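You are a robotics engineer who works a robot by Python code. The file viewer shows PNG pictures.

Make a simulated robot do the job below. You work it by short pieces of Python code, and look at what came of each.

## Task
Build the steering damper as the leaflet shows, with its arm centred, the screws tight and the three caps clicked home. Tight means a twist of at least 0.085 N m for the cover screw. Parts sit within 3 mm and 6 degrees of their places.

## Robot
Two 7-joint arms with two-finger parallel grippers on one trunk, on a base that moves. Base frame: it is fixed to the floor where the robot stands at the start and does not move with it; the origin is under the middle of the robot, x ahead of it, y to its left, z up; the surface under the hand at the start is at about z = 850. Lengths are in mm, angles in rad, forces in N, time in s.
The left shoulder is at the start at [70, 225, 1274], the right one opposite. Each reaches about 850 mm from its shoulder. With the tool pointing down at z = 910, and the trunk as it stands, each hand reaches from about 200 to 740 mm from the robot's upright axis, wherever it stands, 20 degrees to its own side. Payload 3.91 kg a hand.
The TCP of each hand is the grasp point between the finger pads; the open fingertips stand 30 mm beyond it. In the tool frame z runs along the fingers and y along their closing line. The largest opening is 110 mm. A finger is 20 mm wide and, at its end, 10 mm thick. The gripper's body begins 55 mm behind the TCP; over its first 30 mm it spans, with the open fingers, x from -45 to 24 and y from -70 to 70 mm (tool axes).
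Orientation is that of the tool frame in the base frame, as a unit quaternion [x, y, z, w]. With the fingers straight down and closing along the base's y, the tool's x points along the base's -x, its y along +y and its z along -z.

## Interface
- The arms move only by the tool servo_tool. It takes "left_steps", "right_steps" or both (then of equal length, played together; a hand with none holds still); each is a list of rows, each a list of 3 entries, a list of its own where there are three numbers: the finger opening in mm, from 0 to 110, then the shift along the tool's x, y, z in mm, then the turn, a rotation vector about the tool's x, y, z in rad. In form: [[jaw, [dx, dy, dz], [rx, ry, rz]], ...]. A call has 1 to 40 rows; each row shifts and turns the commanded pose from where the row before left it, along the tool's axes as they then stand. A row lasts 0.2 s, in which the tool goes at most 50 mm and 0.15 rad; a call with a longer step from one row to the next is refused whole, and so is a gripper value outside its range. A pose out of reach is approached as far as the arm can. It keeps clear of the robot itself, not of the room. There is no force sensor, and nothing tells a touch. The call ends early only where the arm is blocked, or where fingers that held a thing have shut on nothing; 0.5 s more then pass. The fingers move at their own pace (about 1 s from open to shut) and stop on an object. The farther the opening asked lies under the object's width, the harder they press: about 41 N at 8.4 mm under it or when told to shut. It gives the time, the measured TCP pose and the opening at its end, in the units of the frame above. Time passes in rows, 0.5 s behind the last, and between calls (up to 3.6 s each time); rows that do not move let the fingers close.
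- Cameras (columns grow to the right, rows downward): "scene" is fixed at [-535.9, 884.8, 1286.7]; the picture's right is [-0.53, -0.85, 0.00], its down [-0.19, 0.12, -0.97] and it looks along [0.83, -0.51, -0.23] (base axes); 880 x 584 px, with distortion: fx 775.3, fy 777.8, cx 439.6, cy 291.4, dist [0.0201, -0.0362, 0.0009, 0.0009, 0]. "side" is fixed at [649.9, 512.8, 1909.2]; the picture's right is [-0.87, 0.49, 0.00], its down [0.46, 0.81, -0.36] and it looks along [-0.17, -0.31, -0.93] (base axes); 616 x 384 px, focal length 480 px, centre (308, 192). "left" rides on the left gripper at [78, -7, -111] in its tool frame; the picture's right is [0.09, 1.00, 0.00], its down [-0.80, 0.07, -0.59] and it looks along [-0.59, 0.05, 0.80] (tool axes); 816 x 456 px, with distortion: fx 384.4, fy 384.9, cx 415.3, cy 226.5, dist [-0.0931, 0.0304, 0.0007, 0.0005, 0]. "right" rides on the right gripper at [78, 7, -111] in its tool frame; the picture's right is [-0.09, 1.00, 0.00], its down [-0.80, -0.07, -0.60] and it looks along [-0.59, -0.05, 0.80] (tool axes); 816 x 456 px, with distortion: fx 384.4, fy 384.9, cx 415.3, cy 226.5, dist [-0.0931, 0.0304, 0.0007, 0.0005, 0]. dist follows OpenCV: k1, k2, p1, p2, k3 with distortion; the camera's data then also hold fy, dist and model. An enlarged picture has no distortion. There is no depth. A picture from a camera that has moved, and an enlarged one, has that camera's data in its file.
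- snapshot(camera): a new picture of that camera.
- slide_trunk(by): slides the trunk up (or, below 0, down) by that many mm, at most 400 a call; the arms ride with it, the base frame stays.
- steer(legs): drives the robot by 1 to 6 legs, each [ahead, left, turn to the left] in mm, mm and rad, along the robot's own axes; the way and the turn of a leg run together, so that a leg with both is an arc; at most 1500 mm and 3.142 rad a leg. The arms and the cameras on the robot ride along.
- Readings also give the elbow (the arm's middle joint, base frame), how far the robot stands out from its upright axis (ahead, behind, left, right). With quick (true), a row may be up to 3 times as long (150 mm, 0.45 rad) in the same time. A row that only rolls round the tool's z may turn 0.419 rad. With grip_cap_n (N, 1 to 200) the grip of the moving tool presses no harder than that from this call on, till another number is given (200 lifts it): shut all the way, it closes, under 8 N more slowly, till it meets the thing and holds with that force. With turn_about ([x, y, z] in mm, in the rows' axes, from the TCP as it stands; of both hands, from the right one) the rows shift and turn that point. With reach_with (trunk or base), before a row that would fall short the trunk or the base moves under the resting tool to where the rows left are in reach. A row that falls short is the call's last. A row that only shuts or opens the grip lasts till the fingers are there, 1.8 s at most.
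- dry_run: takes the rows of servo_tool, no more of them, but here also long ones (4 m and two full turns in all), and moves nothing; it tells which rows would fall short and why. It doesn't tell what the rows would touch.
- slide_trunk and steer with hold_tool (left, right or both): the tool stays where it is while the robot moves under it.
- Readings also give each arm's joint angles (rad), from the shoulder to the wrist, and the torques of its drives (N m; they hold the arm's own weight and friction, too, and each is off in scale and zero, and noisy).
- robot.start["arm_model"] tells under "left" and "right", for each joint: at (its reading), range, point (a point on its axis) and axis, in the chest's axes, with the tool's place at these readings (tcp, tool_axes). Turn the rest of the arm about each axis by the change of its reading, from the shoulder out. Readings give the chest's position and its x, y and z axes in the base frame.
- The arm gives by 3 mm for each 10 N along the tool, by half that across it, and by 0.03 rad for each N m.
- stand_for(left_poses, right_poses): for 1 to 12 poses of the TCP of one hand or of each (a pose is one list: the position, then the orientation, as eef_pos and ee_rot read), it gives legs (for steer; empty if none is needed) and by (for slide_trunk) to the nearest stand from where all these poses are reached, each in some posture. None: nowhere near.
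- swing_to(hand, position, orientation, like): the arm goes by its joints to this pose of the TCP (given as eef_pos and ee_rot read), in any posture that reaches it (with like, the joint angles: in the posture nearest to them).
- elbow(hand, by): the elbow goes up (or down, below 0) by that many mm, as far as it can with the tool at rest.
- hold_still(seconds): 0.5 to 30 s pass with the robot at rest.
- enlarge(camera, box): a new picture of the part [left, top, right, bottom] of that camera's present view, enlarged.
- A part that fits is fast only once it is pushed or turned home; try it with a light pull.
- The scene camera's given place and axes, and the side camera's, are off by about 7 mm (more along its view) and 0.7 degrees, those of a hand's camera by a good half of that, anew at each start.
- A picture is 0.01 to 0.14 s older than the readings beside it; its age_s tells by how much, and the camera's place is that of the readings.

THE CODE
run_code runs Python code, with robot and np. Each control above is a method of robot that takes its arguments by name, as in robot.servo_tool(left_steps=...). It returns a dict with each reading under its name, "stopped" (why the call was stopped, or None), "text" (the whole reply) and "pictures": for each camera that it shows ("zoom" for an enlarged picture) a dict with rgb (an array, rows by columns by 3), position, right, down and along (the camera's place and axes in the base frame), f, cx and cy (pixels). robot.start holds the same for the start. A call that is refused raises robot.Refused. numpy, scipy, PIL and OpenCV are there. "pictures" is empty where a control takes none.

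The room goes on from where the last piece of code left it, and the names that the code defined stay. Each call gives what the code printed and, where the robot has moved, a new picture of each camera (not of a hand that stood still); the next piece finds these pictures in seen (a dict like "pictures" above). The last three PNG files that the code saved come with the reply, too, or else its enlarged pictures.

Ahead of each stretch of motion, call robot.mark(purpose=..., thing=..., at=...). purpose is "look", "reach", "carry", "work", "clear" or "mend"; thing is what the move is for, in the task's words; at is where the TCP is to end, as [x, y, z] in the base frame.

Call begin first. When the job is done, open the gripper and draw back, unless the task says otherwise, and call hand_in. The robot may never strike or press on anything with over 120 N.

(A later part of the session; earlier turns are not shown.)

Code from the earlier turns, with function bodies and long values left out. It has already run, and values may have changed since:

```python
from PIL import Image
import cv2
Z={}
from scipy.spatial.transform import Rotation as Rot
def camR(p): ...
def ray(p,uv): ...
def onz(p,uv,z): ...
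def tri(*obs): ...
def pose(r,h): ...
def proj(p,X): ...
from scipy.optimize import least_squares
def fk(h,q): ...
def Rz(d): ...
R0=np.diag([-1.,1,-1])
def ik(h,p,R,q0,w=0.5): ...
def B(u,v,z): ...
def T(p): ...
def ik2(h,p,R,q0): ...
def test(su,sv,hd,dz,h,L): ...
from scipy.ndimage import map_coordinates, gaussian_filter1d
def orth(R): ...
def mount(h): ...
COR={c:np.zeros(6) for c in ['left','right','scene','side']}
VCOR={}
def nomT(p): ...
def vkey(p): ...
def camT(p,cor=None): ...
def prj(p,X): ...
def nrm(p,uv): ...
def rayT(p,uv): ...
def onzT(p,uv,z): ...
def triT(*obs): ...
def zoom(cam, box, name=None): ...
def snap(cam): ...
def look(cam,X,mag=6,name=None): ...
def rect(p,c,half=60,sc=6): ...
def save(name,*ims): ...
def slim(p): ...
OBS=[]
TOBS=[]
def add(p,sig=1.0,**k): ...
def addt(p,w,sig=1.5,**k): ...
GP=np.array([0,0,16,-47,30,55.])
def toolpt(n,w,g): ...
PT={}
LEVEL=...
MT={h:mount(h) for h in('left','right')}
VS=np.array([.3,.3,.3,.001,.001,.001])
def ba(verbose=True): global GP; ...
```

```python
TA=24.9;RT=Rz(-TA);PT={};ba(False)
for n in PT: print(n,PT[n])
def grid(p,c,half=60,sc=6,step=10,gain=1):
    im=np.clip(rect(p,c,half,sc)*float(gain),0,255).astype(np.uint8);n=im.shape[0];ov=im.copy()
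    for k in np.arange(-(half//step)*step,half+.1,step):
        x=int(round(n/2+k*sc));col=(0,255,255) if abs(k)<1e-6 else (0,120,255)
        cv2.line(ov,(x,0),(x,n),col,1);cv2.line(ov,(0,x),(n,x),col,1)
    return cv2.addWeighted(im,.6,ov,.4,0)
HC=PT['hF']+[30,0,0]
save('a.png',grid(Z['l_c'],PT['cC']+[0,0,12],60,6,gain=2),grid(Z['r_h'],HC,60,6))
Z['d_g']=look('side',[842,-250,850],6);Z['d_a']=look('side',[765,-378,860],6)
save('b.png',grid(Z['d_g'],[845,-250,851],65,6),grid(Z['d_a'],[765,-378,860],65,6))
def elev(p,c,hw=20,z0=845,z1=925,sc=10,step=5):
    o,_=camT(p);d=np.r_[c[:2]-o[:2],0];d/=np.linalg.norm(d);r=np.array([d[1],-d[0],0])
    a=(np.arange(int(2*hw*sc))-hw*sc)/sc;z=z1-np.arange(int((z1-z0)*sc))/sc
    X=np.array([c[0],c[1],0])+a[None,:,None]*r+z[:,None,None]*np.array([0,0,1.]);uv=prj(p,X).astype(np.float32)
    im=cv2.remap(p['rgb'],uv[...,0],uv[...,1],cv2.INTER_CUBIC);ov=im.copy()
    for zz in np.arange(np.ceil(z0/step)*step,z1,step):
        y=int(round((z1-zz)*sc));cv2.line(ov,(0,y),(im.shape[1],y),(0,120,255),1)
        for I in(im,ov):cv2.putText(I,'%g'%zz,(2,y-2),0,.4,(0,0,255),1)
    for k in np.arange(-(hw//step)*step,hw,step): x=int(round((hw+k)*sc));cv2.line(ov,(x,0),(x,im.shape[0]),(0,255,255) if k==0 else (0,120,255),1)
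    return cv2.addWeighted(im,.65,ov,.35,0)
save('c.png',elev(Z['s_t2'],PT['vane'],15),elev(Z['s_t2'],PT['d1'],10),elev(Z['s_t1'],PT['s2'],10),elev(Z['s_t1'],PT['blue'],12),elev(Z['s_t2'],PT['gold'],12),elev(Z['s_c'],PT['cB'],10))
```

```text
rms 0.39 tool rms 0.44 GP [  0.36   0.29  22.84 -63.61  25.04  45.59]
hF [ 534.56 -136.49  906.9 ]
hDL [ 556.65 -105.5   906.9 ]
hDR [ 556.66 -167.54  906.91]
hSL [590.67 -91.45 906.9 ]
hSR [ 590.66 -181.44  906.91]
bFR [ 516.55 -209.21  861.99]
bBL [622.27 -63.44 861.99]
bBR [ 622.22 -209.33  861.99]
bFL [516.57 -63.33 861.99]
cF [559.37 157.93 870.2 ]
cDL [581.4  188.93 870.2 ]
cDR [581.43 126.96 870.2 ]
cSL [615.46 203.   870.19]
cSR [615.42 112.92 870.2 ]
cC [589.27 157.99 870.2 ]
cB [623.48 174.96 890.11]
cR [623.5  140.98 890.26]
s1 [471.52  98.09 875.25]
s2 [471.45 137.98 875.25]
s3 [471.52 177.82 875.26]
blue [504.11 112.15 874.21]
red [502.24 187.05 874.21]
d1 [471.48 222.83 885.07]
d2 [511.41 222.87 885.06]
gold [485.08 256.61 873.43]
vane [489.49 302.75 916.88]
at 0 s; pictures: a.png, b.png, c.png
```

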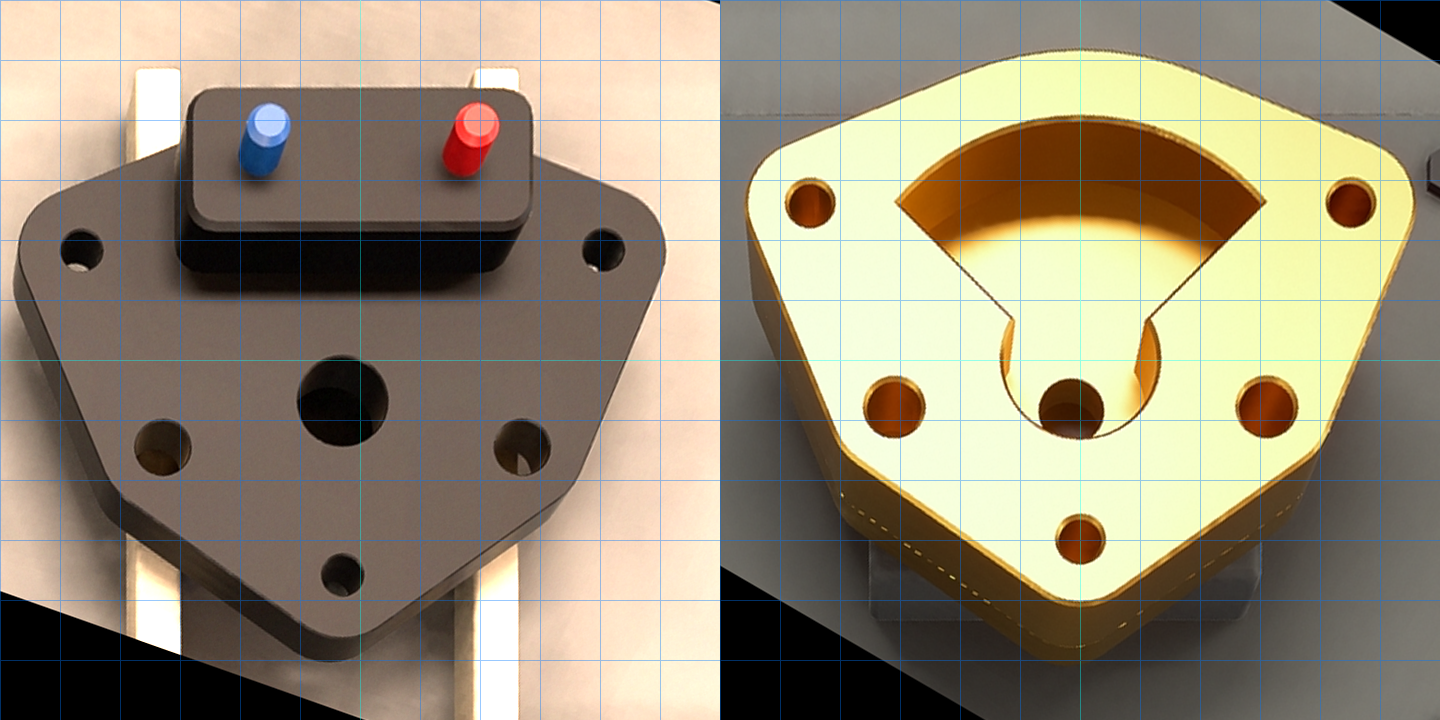

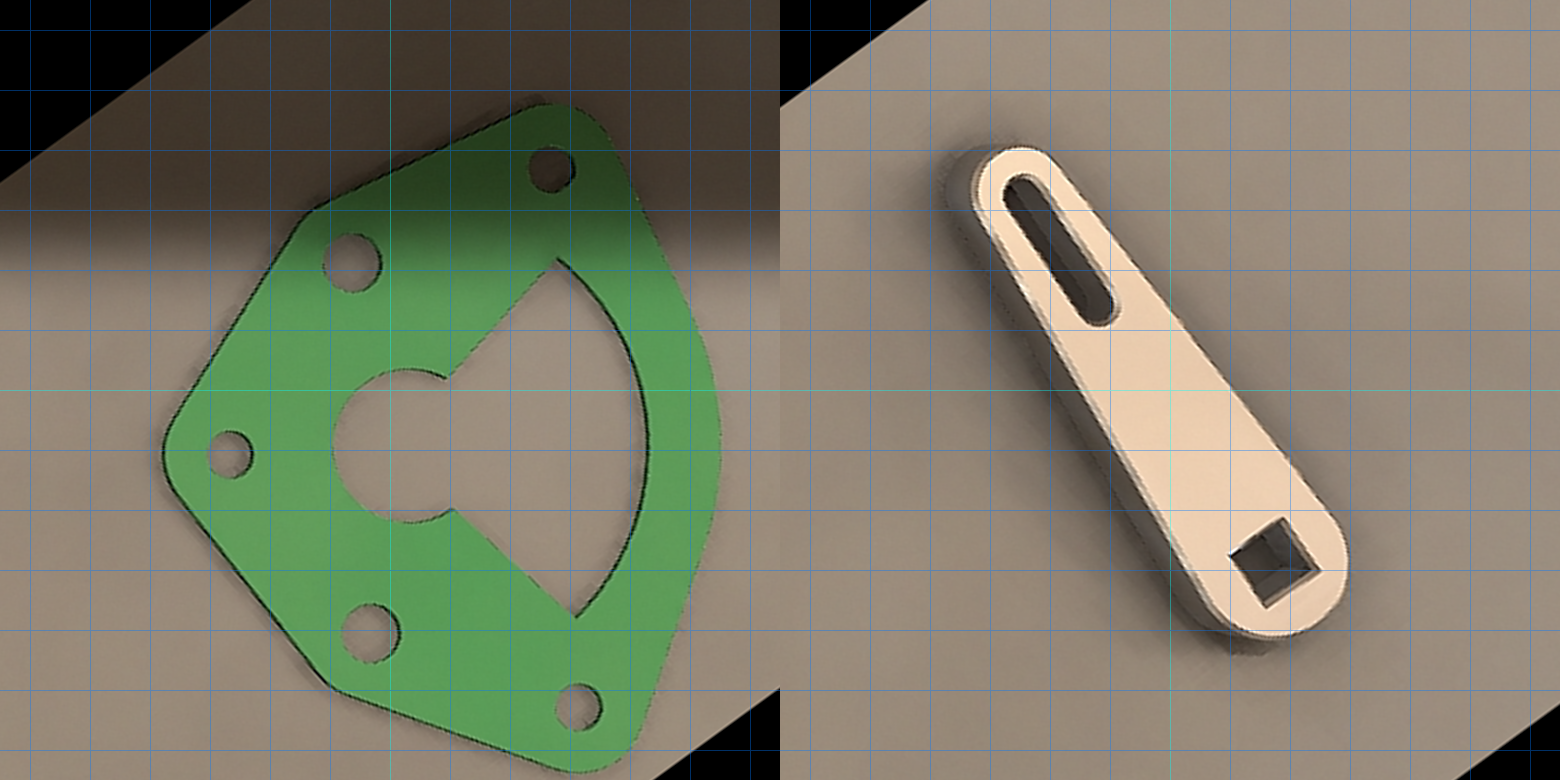

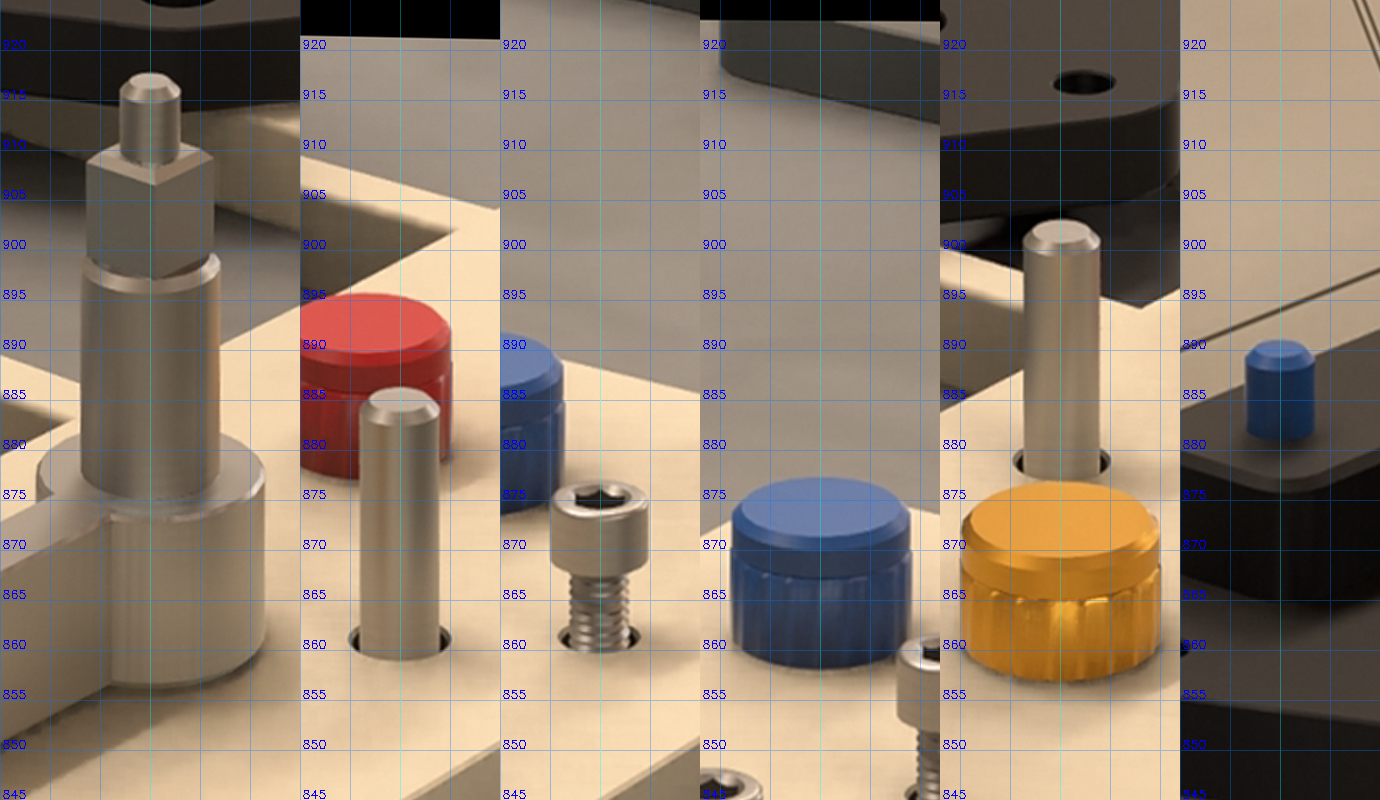

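```python
QG={'left':np.array([1.9,0.8,-2.2,2.0,-1.0,0.1,2.6]),'right':np.array([1.9,0.4,-2.2,1.6,-1.0,0.2,-3.2])}
def test(su,sv,hd,dz,h,L):
    for n,u,v,z,yaw in L:
        p=Rz(-hd)@np.array([u-su,v-sv,z-1272-dz]);R=Rz(yaw-hd)@R0
        q=QG[h].copy();q[6]+=np.radians(yaw-hd)*(1 if h=='left' else -1)
        q,e,m=ik2(h,p,R,q);print('  ',h,n,yaw,q,round(e,1),'margin %.2f'%m)
LL=[('vane',489,303,930,0),('dow',471,223,900,-90),('cover',623,158,902,-90),('scr',471,98,900,-90),('hous',565,-136,950,-90),('hSR',591,-181,950,-90)]
LR=[('gask',835,-258,878,-357),('hous',565,-136,940,-270),('arm',750,-385,880,-326),('key',535,-310,890,-90)]
for st in [(175,-90,3,0),(175,-90,3,-70),(170,-110,0,-70),(160,-110,8,-70)]:
    print(st);test(*st,'left',LL);test(*st,'right',LR)
print(triT((Z['s_gask'],(323,324)),(Z['d_gask'],(313,110))),triT((Z['s_gask'],(209,347)),(Z['d_gask'],(355,182))))
print('arm sq',triT((Z['s_gask'],(729,232)),(Z['d_arm'],(277,111))))
Z['s_g']=look('scene',[785,-270,849],14,'a.png')
zoom('scene',[340,50,520,215],'b.png');zoom('side',[400,130,540,260],'c.png')
```

```text
(175, -90, 3, 0)
   left vane 0 [ 1.88  1.52 -2.18  2.1  -1.3  -0.13  2.07] 0.0 margin 0.17
   left dow -90 [ 1.73  1.32 -2.19  2.23 -1.17 -0.24  0.79] 0.0 margin 0.29
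   left cover -90 [ 1.74  0.75 -2.17  1.75 -1.07  0.04  0.92] 0.0 margin 0.39
   left scr -90 [ 1.71  0.81 -2.18  2.27 -1.1  -0.24  1.32] 0.0 margin 0.24
   left hous -90 [ 1.82 -0.04 -2.03  1.67 -1.08  0.21  1.65] 0.0 margin 0.36
   left hSR -90 [ 1.78 -0.19 -2.01  1.42 -1.12  0.28  1.58] 0.0 margin 0.21
   right gask -357 [ 1.45  0.03 -2.32  0.38 -1.1   0.62  2.12] 0.2 margin 0.25
   right hous -270 [ 1.89  0.33 -2.16  1.96 -1.02  0.1   1.63] 0.0 margin 0.40
   right arm -326 [ 1.62  0.67 -2.17  1.19 -1.06  0.24  1.6 ] 0.0 margin 0.40
   right key -90 [ 1.7   1.   -2.19  2.13 -1.1  -0.2  -2.02] 0.0 margin 0.36
(175, -90, 3, -70)
   left vane 0 [ 2.47  1.48 -2.57  2.15 -1.47  0.01  2.15] 9.9 margin 0.00
   left dow -90 [ 2.03  1.38 -2.23  2.34 -1.36 -0.08  0.87] 0.1 margin 0.10
   left cover -90 [ 1.96  0.77 -2.22  1.85 -1.14  0.17  0.97] 0.0 margin 0.32
   left scr -90 [ 2.    0.82 -2.21  2.4  -1.14 -0.03  1.43] 0.1 margin 0.11
   left hous -90 [ 2.03 -0.02 -1.99  1.74 -1.07  0.38  1.71] 0.0 margin 0.38
   left hSR -90 [ 1.99 -0.17 -1.99  1.5  -1.11  0.44  1.64] 0.0 margin 0.23
   right gask -357 [ 1.64  0.13 -2.26  0.63 -1.18  0.58  2.16] 0.1 margin 0.28
   right hous -270 [ 2.07  0.37 -2.1   2.04 -1.07  0.27  1.67] 0.0 margin 0.40
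   right arm -326 [ 1.81  0.7  -2.22  1.3  -1.15  0.3   1.63] 0.0 margin 0.32
   right key -90 [ 1.98  1.02 -2.24  2.25 -1.2  -0.03 -1.93] 0.0 margin 0.26
(170, -110, 0, -70)
   left vane 0 [ 0.07  2.   -0.39  2.19 -1.08  0.18  2.13] 0.0 margin 0.32
   left dow -90 [ 2.01  1.55 -2.17  2.32 -1.44 -0.11  0.76] 0.1 margin 0.02
   left cover -90 [ 1.98  0.9  -2.23  1.86 -1.18  0.15  0.91] 0.0 margin 0.29
   left scr -90 [ 2.01  0.99 -2.24  2.43 -1.2  -0.05  1.35] 0.1 margin 0.08
   left hous -90 [ 2.04  0.1  -2.02  1.83 -1.07  0.36  1.71] 0.0 margin 0.40
   left hSR -90 [ 2.01 -0.05 -2.02  1.61 -1.08  0.42  1.66] 0.0 margin 0.35
   right gask -357 [ 1.58 -0.09 -2.5   0.41 -1.1   0.83  2.23] 0.4 margin 0.06
   right hous -270 [ 2.04  0.24 -2.07  1.93 -1.07  0.3   1.65] 0.0 margin 0.40
   right arm -326 [ 1.79  0.55 -2.21  1.22 -1.13  0.35  1.66] 0.0 margin 0.33
   right key -90 [ 1.96  0.84 -2.22  2.2  -1.15  0.02 -1.87] 0.0 margin 0.32
(160, -110, 8, -70)
   left vane 0 [ 2.15  1.34 -2.26  2.03 -1.41  0.06  2.08] 0.1 margin 0.05
   left dow -90 [ 2.03  1.21 -2.25  2.21 -1.28 -0.01  0.81] 0.0 margin 0.18
   left cover -90 [ 1.93  0.63 -2.21  1.7  -1.12  0.24  0.89] 0.0 margin 0.35
   left scr -90 [ 1.99  0.75 -2.2   2.29 -1.12  0.02  1.31] 0.0 margin 0.22
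   left hous -90 [ 2.01 -0.07 -1.99  1.66 -1.08  0.4   1.59] 0.0 margin 0.33
   left hSR -90 [ 1.98 -0.23 -1.99  1.41 -1.12  0.47  1.53] 0.1 margin 0.17
   right gask -357 [ 1.65  0.22 -2.26  0.67 -1.18  0.56  2.2 ] 0.1 margin 0.29
   right hous -270 [ 2.08  0.41 -2.13  2.03 -1.07  0.27  1.7 ] 0.0 margin 0.40
   right arm -326 [ 1.82  0.78 -2.22  1.33 -1.16  0.28  1.66] 0.0 margin 0.31
   right key -90 [ 1.98  1.08 -2.24  2.27 -1.22 -0.04 -1.89] 0.0 margin 0.24
(array([ 792.36, -281.24,  851.2 ]), array([0.26, 0.26])) (array([ 804.58, -246.63,  851.  ]), array([0.2, 0.2]))
arm sq (array([ 736.34, -395.51,  859.7 ]), array([0.18, 0.18]))
at 0 s; pictures: a.png, b.png, c.png
```

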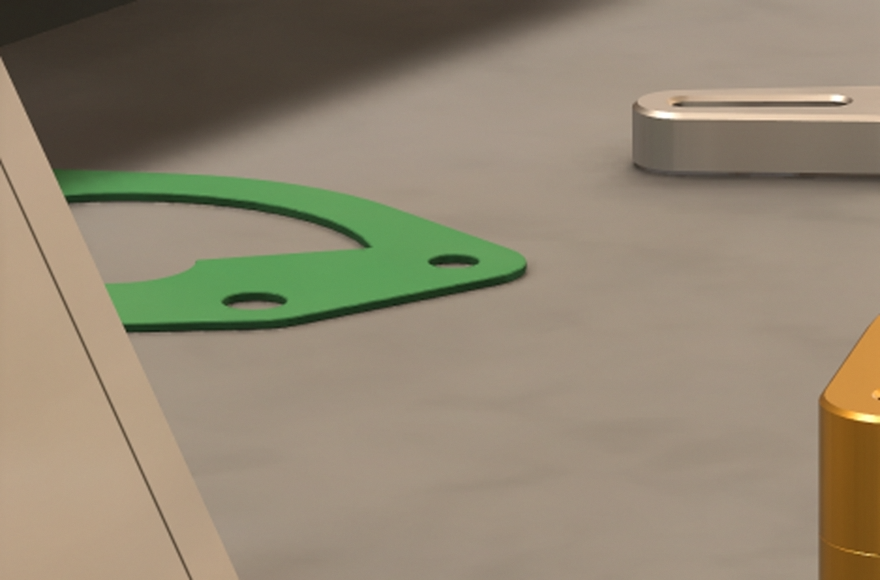

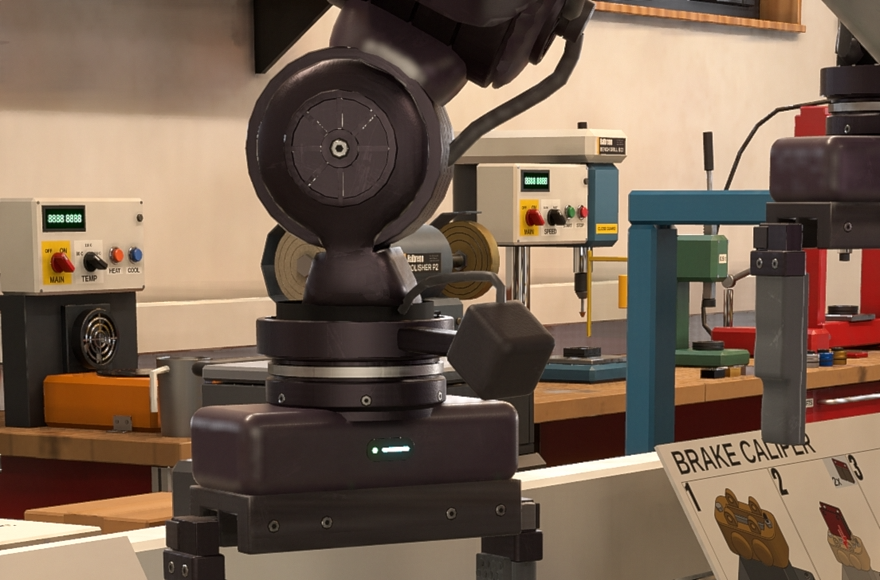

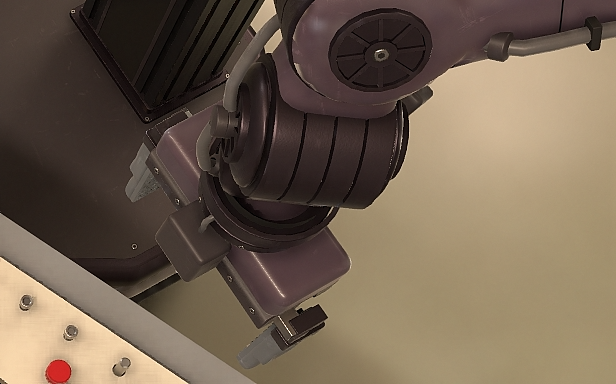

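```python
th=np.radians(TA+3);d=B(185,-90,0)[:2]
V=np.array([[np.sin(th),-(1-np.cos(th))],[1-np.cos(th),np.sin(th)]])/th;a,l=np.linalg.solve(V,d);print(a,l,th)
def mark(p,thing,X): robot.mark(purpose=p,thing=thing,at=[float(round(x,1)) for x in B(*X)])
mark('reach','vane shaft',[489,321,1114])
last=robot.steer(legs=[[float(a),float(l),float(th)]]);print(last['text'])
def tool(h,p=None):
    p=p or snap(h);o,R=nomT(p);Rt=R@MT[h][1].T;return o-Rt@MT[h][0],Rt
def rd(h,r=None):
    t,R=pose(r or last,h);return RT@t,RT@R
def ypr(R):
    e=Rot.from_matrix(R@R0).as_euler('zyx',degrees=True);return e
for h in MT: print(h,tool(h)[0],ypr(tool(h)[1]),rd(h)[0],ypr(rd(h)[1]))
```

```text
200.70453953632162 -53.74969408457537 0.4869468613064179
t: 2.4
left_eef_pos: [301.0, 497.2, 1113.9]
left_ee_rot: [-0.243, 0.97, -0.001, -0.001]
left_gripper_width: 110.0
left_joint angles: [0.271, 2.155, -0.195, 2.257, -1.274, 0.499, 2.194]
left_joint torques: [4.25, 7.22, 3.94, -4.88, -0.08, 0.04, -0.06]
left_elbow: [16.4, 435.9, 1436.4]
right_eef_pos: [562.7, 249.9, 1211.3]
right_ee_rot: [-0.244, 0.97, 0.0, -0.002]
right_gripper_width: 109.9
right_joint angles: [2.608, -0.056, -2.18, 1.592, -0.843, 1.019, -3.004]
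right_joint torques: [12.59, 6.65, 3.82, -6.81, -0.1, -0.07, 0.09]
right_elbow: [496.6, -62.9, 1521.0]
trunk travel left (down, up): [-769.0, 171.0]
robot x, y, heading: [201.3, -5.1, 0.487]
stands out: [486.0, 265.0, 560.0, 285.0]
chest position: [204.2, -1.8, 1274.0]
chest axes: [[0.8809, 0.4733, -0.0034], [-0.4733, 0.8809, -0.002], [0.0021, 0.0034, 1.0]]
left [ 479.3   323.91 1114.82] [ 3.31  0.26 -0.13] [ 482.36  324.25 1113.9 ] [ 3.23  0.13 -0.09]
right [ 616.56   -9.39 1212.34] [ 3.32  0.12 -0.08] [ 615.61  -10.25 1211.3 ] [3.34 0.23 0.04]
at 2 s; pictures: scene, right, left, side
```

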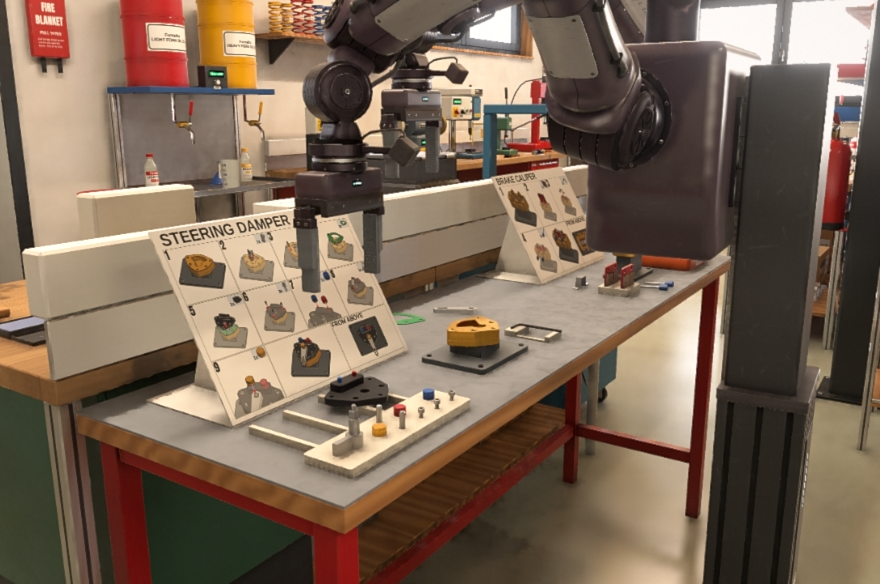

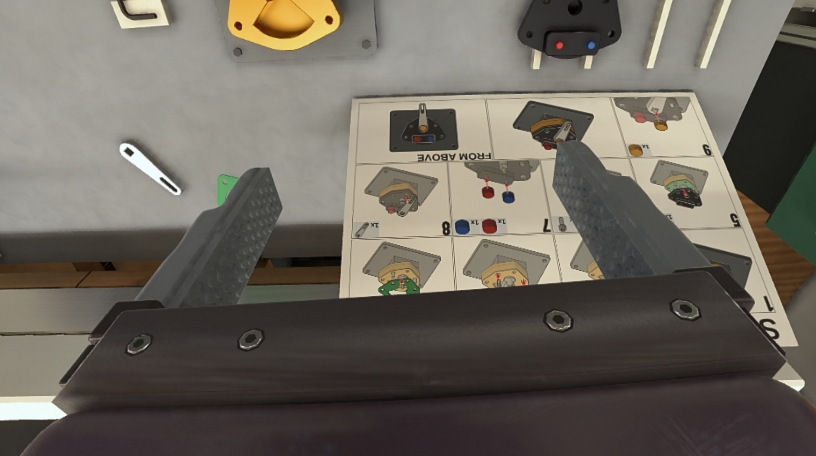

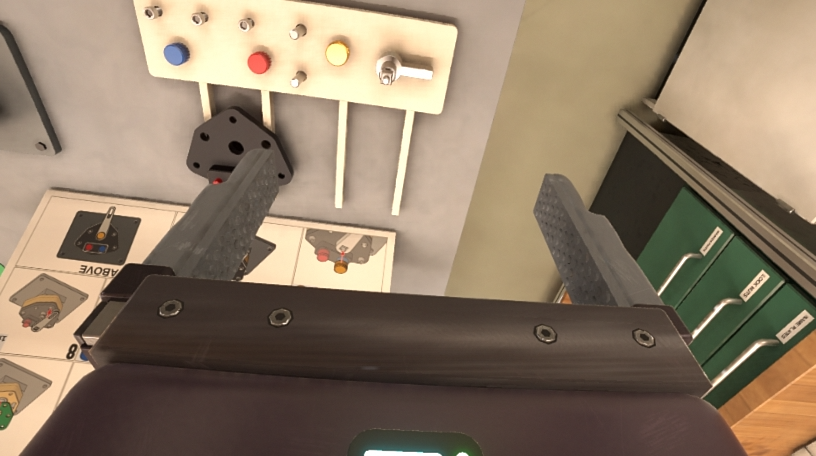

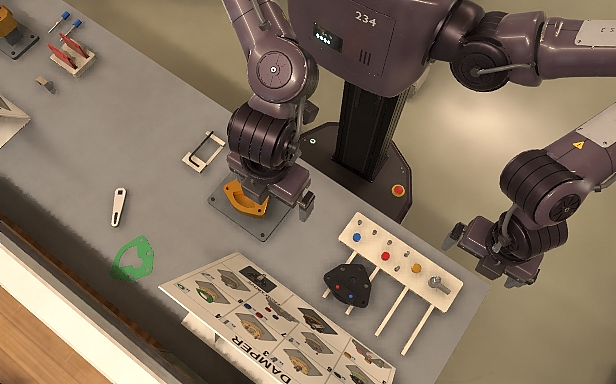

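```python
RAD=dict(hF=4.2,hSL=4.2,hSR=4.2,hDL=5.25,hDR=5.25,cF=3.65,cSL=3.65,cSR=3.65,cDL=4.85,cDR=4.85,cC=7.85,cB=2.4,cR=2.4,d1=3.0,d2=3.0,vane=2.0,blue=8.1,red=8.1,gold=9.1)
def samp(p,X):
    uv=prj(p,X).astype(np.float32);H,W=p['rgb'].shape[:2]
    ok=(uv[...,0]>1)&(uv[...,0]<W-2)&(uv[...,1]>1)&(uv[...,1]<H-2)
    return cv2.remap(np.sqrt(p['rgb'].astype(np.float32))*16,uv[...,0],uv[...,1],cv2.INTER_LINEAR,borderMode=cv2.BORDER_REPLICATE),ok
def fitc(p,c,r,search=3.0,band=.45,arc=(0,360),fixr=False):
    c=np.array(c,float);an=np.radians(np.linspace(arc[0],arc[1],90,endpoint=False));D=np.c_[np.cos(an),np.sin(an),0*an]
    if search>0:
        g=np.arange(-search,search+.01,.15);G=np.array([(a,b,0) for a in g for b in g])
        I1,_=samp(p,c+G[:,None]+D*(r+.2));I0,_=samp(p,c+G[:,None]+D*(r-.2))
        c=c+G[np.sqrt(np.linalg.norm(I1-I0,axis=-1)).sum(1).argmax()]
    rr=r
    for it in range(2):
        t=np.arange(-band-.3,band+.3,.02);I,ok=samp(p,c+D[:,None]*(rr+t)[None,:,None])
        g=np.linalg.norm(gaussian_filter1d(I,4,axis=1,order=1),axis=-1)*(abs(t)<=band);k=g.argmax(1);m=ok.all(1)&(abs(t[k])<band-.03)
        if m.sum()<10: return c,r,0
        E=(c+D*(rr+t[k])[:,None])[m,:2]
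        s=least_squares(lambda x:np.r_[np.linalg.norm(E-x[:2],axis=1)-(r if fixr else x[2]),.01*(x[2]-r)],[c[0],c[1],rr],loss='cauchy',f_scale=.06)
        c=np.r_[s.x[:2],c[2]];rr=s.x[2]
    return c,rr,(abs(s.fun[:-1])<.1).sum()/90
def tile(p,c,r,n=''):
    h=r+2.5;sc=75/h;im=np.ascontiguousarray(rect(p,c,h,sc));im=cv2.resize(im,(150,150));im=np.clip(im*(220/max(np.percentile(im,98),30)),0,255).astype(np.uint8)
    for a in np.radians(np.arange(0,360,20)): cv2.circle(im,(int(round(75+r*sc*np.cos(a))),int(round(75+r*sc*np.sin(a)))),1,(0,255,0),-1)
    cv2.putText(im,n,(2,12),0,.45,(0,255,255),1);return im
def meas(cam,names,search=3.0,out='a.png',mag=6,minq=.6):
    R={};tl=[]
    for n in names:
        p=look(cam,PT[n],mag);c,r,q=fitc(p,PT[n],RAD[n],search);tl.append(tile(p,c,r,n))
        print('%s d=%s r=%.2f q=%.2f'%(n,(c-PT[n])[:2],r,q),end=' | ')
        if q>=minq: R[n]=(p,prj(p,c))
    print()
    if out: save(out,*tl)
    return R
def commit(R,skip=()):
    for n,(p,uv) in R.items():
        if n not in skip: add(p,max(.7,.05*p['f']/np.linalg.norm(camT(p)[0]-PT[n])),**{n:uv})
ML=meas('left',['vane','d1','d2','gold','red','blue','cF','cDR','cSR','cC'],4,'a.png')
MR=meas('right',['hSL','hSR','cB','cR','cSR','cSL'],4,'b.png')
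p=zoom('right',[345,90,620,245]);Image.fromarray(p['rgb'][::-1,::-1]).save('c.png')
Z['r1_arm']=zoom('right',[100,130,250,213]);Z['r1_b']=zoom('right',[220,0,390,94]);Z['l1_b']=zoom('left',[0,110,136,186])
```

```text
vane d=[-2.4   0.67] r=2.05 q=1.00 | d1 d=[-2.62  0.18] r=3.03 q=0.97 | d2 d=[-2.43  0.22] r=3.07 q=1.00 | gold d=[-2.63  0.28] r=9.03 q=1.00 | red d=[-2.28 -0.27] r=8.24 q=0.59 | blue d=[-2.57 -0.66] r=8.15 q=0.63 | cF d=[-2.5   0.19] r=3.51 q=0.71 | cDR d=[-2.25 -0.12] r=4.92 q=0.76 | cSR d=[-2.18 -0.01] r=3.73 q=0.81 | cC d=[-2.07 -0.03] r=7.91 q=0.76 | 
hSL d=[0.57 1.52] r=4.27 q=0.93 | hSR d=[0.47 1.31] r=4.27 q=0.84 | cB d=[1.34 3.11] r=2.52 q=0.79 | cR d=[1.24 2.87] r=2.53 q=1.00 | cSR d=[1.24 2.8 ] r=3.79 q=0.89 | cSL d=[1.24 2.97] r=3.47 q=0.67 |
at 2 s; pictures: a.png, b.png, c.png
```

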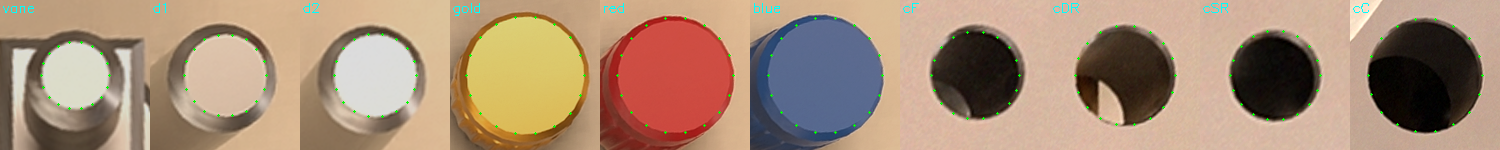

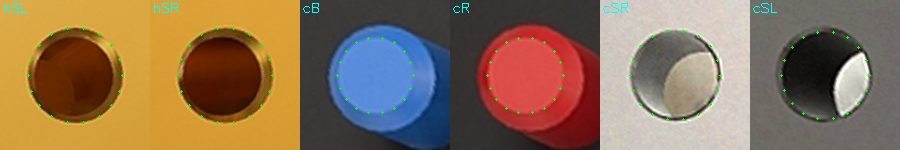

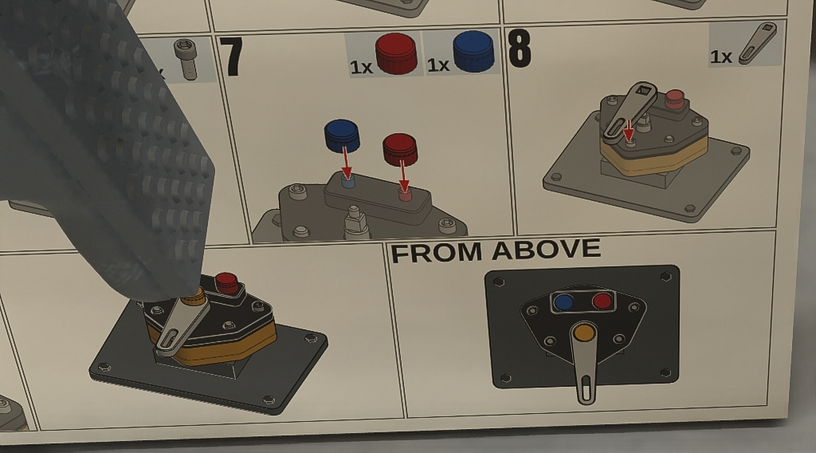

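```python
commit(ML,skip=('cF','cSR','cDR','cC'));commit(MR,skip=('cSR','cSL'))
RAD.update(hF=4.27,hSL=4.27,hSR=4.27,cB=2.52,cR=2.52,vane=2.04,d1=3.04,d2=3.04,gold=9.03,blue=8.05,red=8.05,cF=3.75,cSL=3.75,cSR=3.75,cDL=4.9,cDR=4.9,cC=7.9)
VS=np.array([1,1,1,.002,.002,.002])
DIST=[('hSL','hSR',90),('cSL','cSR',90),('hDL','hDR',62),('bFR','bFL',146),('bBR','bBL',146),('bFR','bBR',106)]
from scipy.sparse import lil_matrix
def ba(verbose=True):
    global GP
    cnt={}
    for o in OBS: cnt.setdefault(o[1],set()).add(vkey(o[0]))
    ob=[o for o in OBS if len(cnt[o[1]])>1];names=list(dict.fromkeys(o[1] for o in ob))
    for n in names:
        if n not in PT:
            A=np.zeros((3,3));b=np.zeros(3)
            for p,m,xy,s in ob:
                if m==n: o,R=camT(p);d=R@np.r_[xy,1];d/=np.linalg.norm(d);M=np.eye(3)-np.outer(d,d);A+=M;b+=M@o
            PT[n]=np.linalg.solve(A,b)
    cams=list(COR);views=list(dict.fromkeys(vkey(o[0]) for o in ob if o[0]['cam'] in MT))
    ci=np.array([cams.index(o[0]['cam']) for o in ob]);vi=np.array([views.index(vkey(o[0])) if o[0]['cam'] in MT else -1 for o in ob]);pi=np.array([names.index(o[1]) for o in ob])
    O=np.array([nomT(o[0])[0] for o in ob]);RR=np.array([nomT(o[0])[1] for o in ob]);XY=np.array([o[2] for o in ob]);SG=np.array([o[3] for o in ob])
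    x0=np.r_[np.concatenate([COR[c] for c in cams]),GP,np.concatenate([VCOR.get(v,np.zeros(6)) for v in views]),np.concatenate([PT[n] for n in names])];nv=len(views)
    def un(x): return x[:24].reshape(4,6),x[24:30],x[30:30+6*nv].reshape(-1,6),x[30+6*nv:].reshape(-1,3)
    def f(x):
        C,g,V,P=un(x0+x);c=C[ci]+np.vstack([V,np.zeros(6)])[vi]
        q=np.einsum('ni,nij->nj',P[pi]-O,RR)-c[:,:3];q=Rot.from_rotvec(-c[:,3:]).apply(q)
        r=[((q[:,:2]/q[:,2:]-XY)/SG[:,None]).ravel()];RC=Rot.from_rotvec(C[:,3:]).as_matrix()
        for h,n,w,xy,s in TOBS:
            k=cams.index(h);q=((toolpt(n,w,g)-MT[h][0])@MT[h][1]-C[k,:3])@RC[k];r.append((q[:2]/q[2]-xy)/s)
        r.append((C/np.array([[3,3,6,.007,.007,.007]]*2+[[6,6,10,.01,.01,.01]]*2)).ravel());r.append((g[:2]-[.2,.2])/.25);r.append((V/VS).ravel())
        for L in LEVEL:
            z=np.array([P[names.index(n),2] for n in L if n in names])
            if len(z)>1: r.append((z-z.mean())/.04)
        r.append([(np.linalg.norm(P[names.index(a)]-P[names.index(b)])-d)/.05 for a,b,d in DIST])
        return np.concatenate(r)
    s=least_squares(f,0*x0,x_scale='jac',loss='soft_l1',f_scale=2.5,max_nfev=25);C,GP,V,P=un(x0+s.x)
    for c,v in zip(cams,C): COR[c]=v
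    for c,v in zip(views,V): VCOR[c]=v
    for n,v in zip(names,P): PT[n]=v
    res=s.fun[:2*len(ob)].reshape(-1,2);print('rms',res.std().round(2),'tool rms',s.fun[2*len(ob):2*len(ob)+2*len(TOBS)].std().round(2),'GP',GP)
    for o,r_ in zip(ob,res):
        if abs(r_).max()>4: print('  big',o[0]['cam'],o[1],r_)
    for c in cams: print(c,COR[c][:3],np.degrees(COR[c][3:]))
    if verbose:
        for v in views: print('  view',v[0],VCOR[v][:3],np.degrees(VCOR[v][3:]))
add(Z['s_gask'],gSR=(323,324),gDR=(209,347));add(Z['d_gask'],gSR=(313,110),gDR=(355,182))
ba()
for n in ['hF','hSL','hSR','bFR','cC','vane','d1','d2','s1','gSR','gDR']: print(n,PT[n])
def tool(h,p=None):
    p=p or snap(h);o,R=camT(p);Rm=MT[h][1]@Rot.from_rotvec(COR[h][3:]).as_matrix();pm=MT[h][0]+MT[h][1]@COR[h][:3]
    Rt=R@Rm.T;return o-Rt@pm,Rt
def ypr(R): return Rot.from_matrix(R@R0).as_euler('zyx',degrees=True)
for h in MT: print(h,tool(h)[0],ypr(tool(h)[1]),rd(h)[0],ypr(rd(h)[1]))
def Ry(y): return Rz(y)@R0
def rows_from(p0,Ra,seq):
    out=[]
    for p,R,j in seq:
        out.append([float(j),[float(x) for x in Ra.T@(np.array(p)-p0)],[float(x) for x in Rot.from_matrix(Ra.T@R).as_rotvec()]]);p0,Ra=np.array(p,float),R
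    return out
t,R=tool('left')
print(robot.dry_run(left_steps=rows_from(t,R,[([489,303,930],Ry(0),30),([489,303,1010],Ry(0),30),([565,-136,1010],Ry(-90),30),([565,-136,960],Ry(-90),30)]))['text'])
```

```text
rms 0.38 tool rms 0.43 GP [  0.35   0.27  23.19 -63.75  24.91  45.37]
left [ 1.68 -2.39  0.13] [-0.05  0.21 -0.3 ]
right [ 0.04 -0.01 10.1 ] [0.41 0.23 0.35]
scene [6.05 1.6  6.99] [-0.19 -0.2   0.02]
side [-0.8  -2.49 -0.97] [ 0.05  0.15 -0.35]
  view right [-0.42 -0.66 -0.62] [0.04 0.03 0.03]
  view left [ 0.97  0.52 -1.21] [ 0.01  0.04 -0.02]
  view left [-0.36  0.98  1.74] [-0.13  0.07  0.  ]
  view right [-0.74 -0.91  0.18] [ 0.07 -0.06 -0.11]
hF [ 534.33 -136.09  907.47]
hSL [590.47 -91.06 907.47]
hSR [ 590.49 -181.06  907.47]
bFR [ 516.28 -208.84  862.53]
cC [589.17 158.86 870.96]
vane [489.33 303.81 917.73]
d1 [471.31 223.82 885.85]
d2 [511.27 223.88 885.85]
s1 [471.32  98.91 875.97]
gSR [ 792.53 -281.13  851.61]
gDR [ 804.74 -246.48  851.45]
left [ 481.37  324.01 1114.17] [ 3.35  0.14 -0.05] [ 482.36  324.25 1113.9 ] [ 3.23  0.13 -0.09]
right [ 615.78  -10.24 1211.57] [ 3.38  0.2  -0.19] [ 615.61  -10.25 1211.3 ] [3.34 0.23 0.04]
left hand would fall short: row 3, 4 (row 3: joint 1, 2 at its end (1 is at the shoulder); short by 177.0 mm and 0.628 rad; another posture of the arm reaches the last pose; with reach_with the robot looks for a place from which the rows are in reach)
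at 2 s; pictures: scene, side
```

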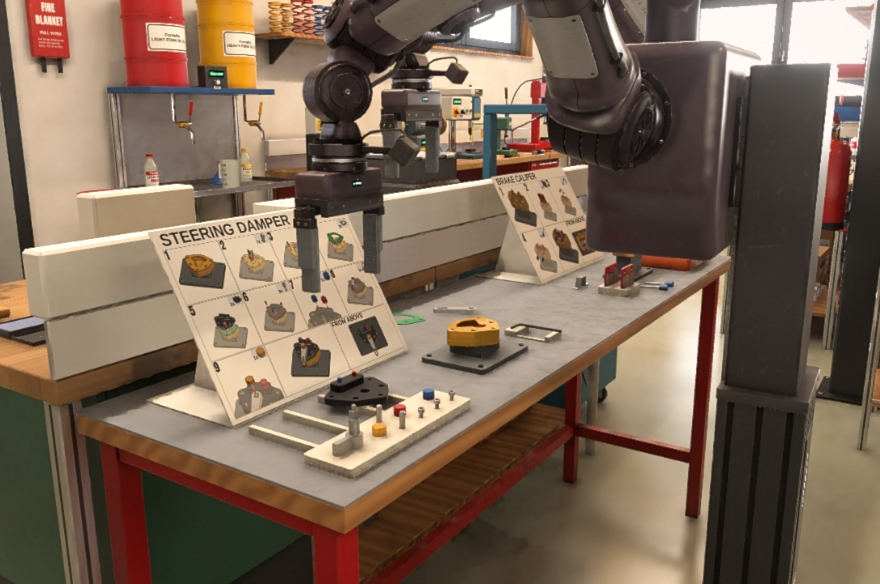

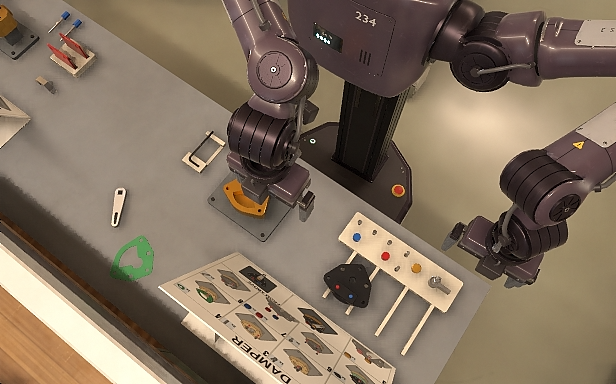

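```python
def chest(r=None):
    r=r or last;return RT@np.array(r['chest position']),RT@orth(np.array(r['chest axes']).T)
def fkT(h,q):
    c,C=chest();t,R,P=fk(h,q);return c+C@t,C@R,c+P@C.T
def ikT(h,X,yaw,q=None):
    c,C=chest()
    if q is None: q=QG[h].copy();q[6]+=np.radians(yaw-3.3)*(1 if h=='left' else -1)
    return ik2(h,C.T@(np.array(X)-c),C.T@Ry(yaw),q)
def jq(h): return np.array(last[h+'_joint angles'])
def simswing(h,qa,qb):
    for s in np.linspace(0,1,9):
        t,R,P=fkT(h,qa+(qb-qa)*s);print('  ',t.round(),ypr(R).round(),P[3].round())
qR,e,m=ikT('right',[530,-400,1070],-357);print(qR,e,m);simswing('right',jq('right'),qR)
qa,e,m=ikT('left',[489,304,1000],0,jq('left'));print(qa,e,m)
qb,e,m=ikT('left',[564,-136,1020],-90);print(qb,e,m);simswing('left',qa,qb)
```

```text
[ 2.67  1.25 -2.57  2.3  -1.47  0.26  2.48] 15.579372845697906 2.220446049250313e-16
   [ 614.  -14. 1214.] [ 3. -0. -0.] [ 424. -269. 1525.]
   [ 642.  -77. 1219.] [-45.  -3.   1.] [ 426. -318. 1527.]
   [ 657. -141. 1216.] [-92.  -5.   1.] [ 424. -368. 1522.]
   [ 661. -204. 1203.] [-139.   -6.    1.] [ 418. -416. 1510.]
   [ 652. -261. 1183.] [175.  -6.  -0.] [ 409. -461. 1491.]
   [ 634. -309. 1157.] [130.  -5.  -1.] [ 396. -501. 1466.]
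   [ 607. -347. 1128.] [86. -3. -1.] [ 380. -537. 1435.]
   [ 575. -374. 1096.] [44. -1. -1.] [ 362. -566. 1399.]
   [ 539. -389. 1066.] [ 3.  1. -1.] [ 342. -589. 1359.]
[-0.13  2.   -0.16  2.24 -1.08  0.16  2.22] 0.024147599212566567 0.268667910534202
[ 2.03 -0.03 -1.98  1.76 -1.07  0.37  1.73] 0.007252469771411978 0.37186561604535495
   [ 489.  304. 1000.] [-0.  0. -0.] [ 257.  413. 1394.]
   [509. 267. 982.] [  3.  -5. -14.] [ 232.  435. 1322.]
   [541. 194. 975.] [ -2.  -7. -29.] [ 249.  438. 1250.]
   [570. 100. 987.] [-12.  -5. -41.] [ 302.  421. 1196.]
   [ 581.    0. 1014.] [-26.   2. -47.] [ 375.  387. 1177.]
   [ 568.  -85. 1039.] [-42.  10. -45.] [ 450.  337. 1198.]
   [ 545. -141. 1045.] [-60.  14. -35.] [ 505.  274. 1253.]
   [ 537. -157. 1031.] [-78.  11. -18.] [ 527.  203. 1326.]
   [ 564. -136. 1020.] [-90.   0.  -0.] [ 511.  127. 1399.]
at 2 s; pictures: none, as the robot has not moved
```

```python
from scipy.spatial.transform import Slerp
def swing(h,X,yaw,like):
    global last
    R=yaw if isinstance(yaw,np.ndarray) else Ry(yaw)
    last=robot.swing_to(hand=h,position=[float(x) for x in B(*X)],orientation=[float(x) for x in Rot.from_matrix(RT.T@R).as_quat()],like=[float(x) for x in like]);rep(h)
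def rep(h):
    t,R=rd(h);print('t=%.1f'%last['t'],'stopped',last['stopped'],h,t,ypr(R),'w',last[h+'_gripper_width'],'q',jq(h),'tau',last[h+'_joint torques'],'chest z',last['chest position'][2])
def plan(t,R,way,j0):
    """way: (pos, R or yaw, jaw, mm per row[, corner radius]); one smooth run through the points"""
    P=[np.array(t,float)]+[np.array(w[0],float) for w in way];Rs=[R]+[w[1] if isinstance(w[1],np.ndarray) else Ry(w[1]) for w in way]
    n=[max(np.linalg.norm(P[i+1]-P[i])/way[i][3],Rot.from_matrix(Rs[i].T@Rs[i+1]).magnitude()/.14,1e-3) for i in range(len(way))]
    n=np.ceil(np.array(n)-.02).clip(1);K=np.r_[0,np.cumsum(n)];k=np.arange(1,K[-1]+1);sl=Slerp(K,Rot.from_matrix(Rs))
    X=np.array([np.interp(np.r_[0,k],K,np.array(P)[:,a]) for a in range(3)]).T
    for i,w in enumerate(way[:-1]):
        if len(w)>4 and w[4]:
            m=int(K[i+1]);a,b=X[m-1]-X[m],X[m+1]-X[m];r=min(w[4],np.linalg.norm(a),np.linalg.norm(b))
            X[m]=X[m]+.25*r*(a/np.linalg.norm(a)+b/np.linalg.norm(b))
    return rows_from(P[0],R,[(X[int(i)],sl(i).as_matrix(),way[int(np.searchsorted(K,i))-1][2]) for i in k])
EST={};JAW={'left':110,'right':110}
def run(h,rows,**k):
    global last
    for i in range(0,len(rows),40):
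        last=robot.servo_tool(**{h+'_steps':rows[i:i+40]},**k)
        if last['stopped']: print(last['text'][:300]);break
    JAW[h]=rows[-1][0];rep(h);return last['stopped']
def go(h,way,extra=[],**k):
    t,R=EST[h];rows=plan(t,R,way,JAW[h])+extra;w=way[-1]
    EST[h]=(np.array(w[0],float),w[1] if isinstance(w[1],np.ndarray) else Ry(w[1]));return run(h,rows,**k)
def still(j): return [[float(j),[0,0,0],[0,0,0]]]
def pnp(h,M,pts=None):
    pts=pts or PT;p0=next(iter(M.values()))[0];k=vkey(p0);o,R=nomT(p0)
    P=np.array([pts[n] for n in M]);XY=np.array([nrm(p,uv) for p,uv in M.values()])
    def f(x):
        c=COR[h]+x;q=Rot.from_rotvec(-c[3:]).apply((P-o)@R-c[:3]);return np.r_[((q[:,:2]-XY*q[:,2:])/.06).ravel(),x/VS]
    s=least_squares(f,np.zeros(6),x_scale=VS);s=least_squares(f,s.x,x_scale=VS,loss='soft_l1',f_scale=2);VCOR[k]=s.x
    print('pnp res mm',(s.fun[:-6]*.06).std().round(3),'max',abs(s.fun[:-6]*.06).max().round(2))
    return tool(h,p0)
def loc(h,names,search=4,out='a.png',skip=(),mag=6):
    global LM
    LM=meas(h,names,search,out,mag)
    for n in skip: LM.pop(n,None)
    t,R=pnp(h,LM)
    if h in EST: print('off from expected',t-EST[h][0],np.degrees(Rot.from_matrix(R@EST[h][1].T).as_rotvec()))
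    EST[h]=(t,R);print('TOOL',h,t,ypr(R),'tip',t+R@[0,0,30]);return t,R
qR,e,m=ikT('right',[610,-400,1060],-340);print(qR,e,m)
assert e<1
mark('reach','gasket',[610,-400,1060]);swing('right',[610,-400,1060],-340,qR)
EST['left']=(np.array([481.37,324.01,1114.17]),Rot.from_euler('zyx',[3.35,.14,-.05],degrees=True).as_matrix()@R0)
print(rd('left')[0])
assert np.linalg.norm(rd('left')[0]-EST['left'][0])<6
mark('reach','vane shaft',[489.3,303.8,930.5])
go('left',[([489.3,303.8,985],0,30,45),([489.3,303.8,960],0,30,25)])
loc('left',['vane','d1','d2','gold','red','cB','cR'],mag=5)
```

```text
[ 2.35  1.16 -2.33  2.02 -1.43  0.25  2.04] 0.0473397402724979 0.039939909553860176
t=9.1 stopped None right [ 609.79 -400.91 1060.5 ] [20.02 -0.11 -0.12] w 109.9 q [ 2.39  1.16 -2.36  2.04 -1.42  0.25  2.05] tau [10.64, -6.34, 8.05, -1.85, -0.1, -0.12, 0.04] chest z 1272.6
[ 481.44  323.69 1114.  ]
t=10.3 stopped None left [492.42 306.02 958.  ] [ 0.28  0.05 -0.22] w 29.9 q [-0.28  1.94 -0.11  2.2  -1.03  0.06  2.2 ] tau [5.86, 6.9, 4.1, -0.71, 0.04, 0.01, 0.0] chest z 1272.6
vane d=[0.88 0.04] r=2.05 q=1.00 | d1 d=[ 0.44 -0.33] r=3.03 q=1.00 | d2 d=[ 0.67 -0.39] r=3.04 q=0.99 | gold d=[ 0.45 -0.13] r=9.02 q=1.00 | red d=[ 0.63 -0.55] r=8.09 q=0.74 | cB d=[2.5  0.68] r=2.51 q=0.31 | cR d=[3.78 3.19] r=2.40 q=0.34 | 
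pnp res mm 0.046 max 0.09
off from expected [ 1.07  1.52 -1.  ] [-0.14  0.07  0.2 ]
TOOL left [490.37 305.32 959.  ] [ 0.2   0.07 -0.14] tip [490.33 305.25 929.  ]
at 10 s; pictures: scene, right, left, side, a.png
```

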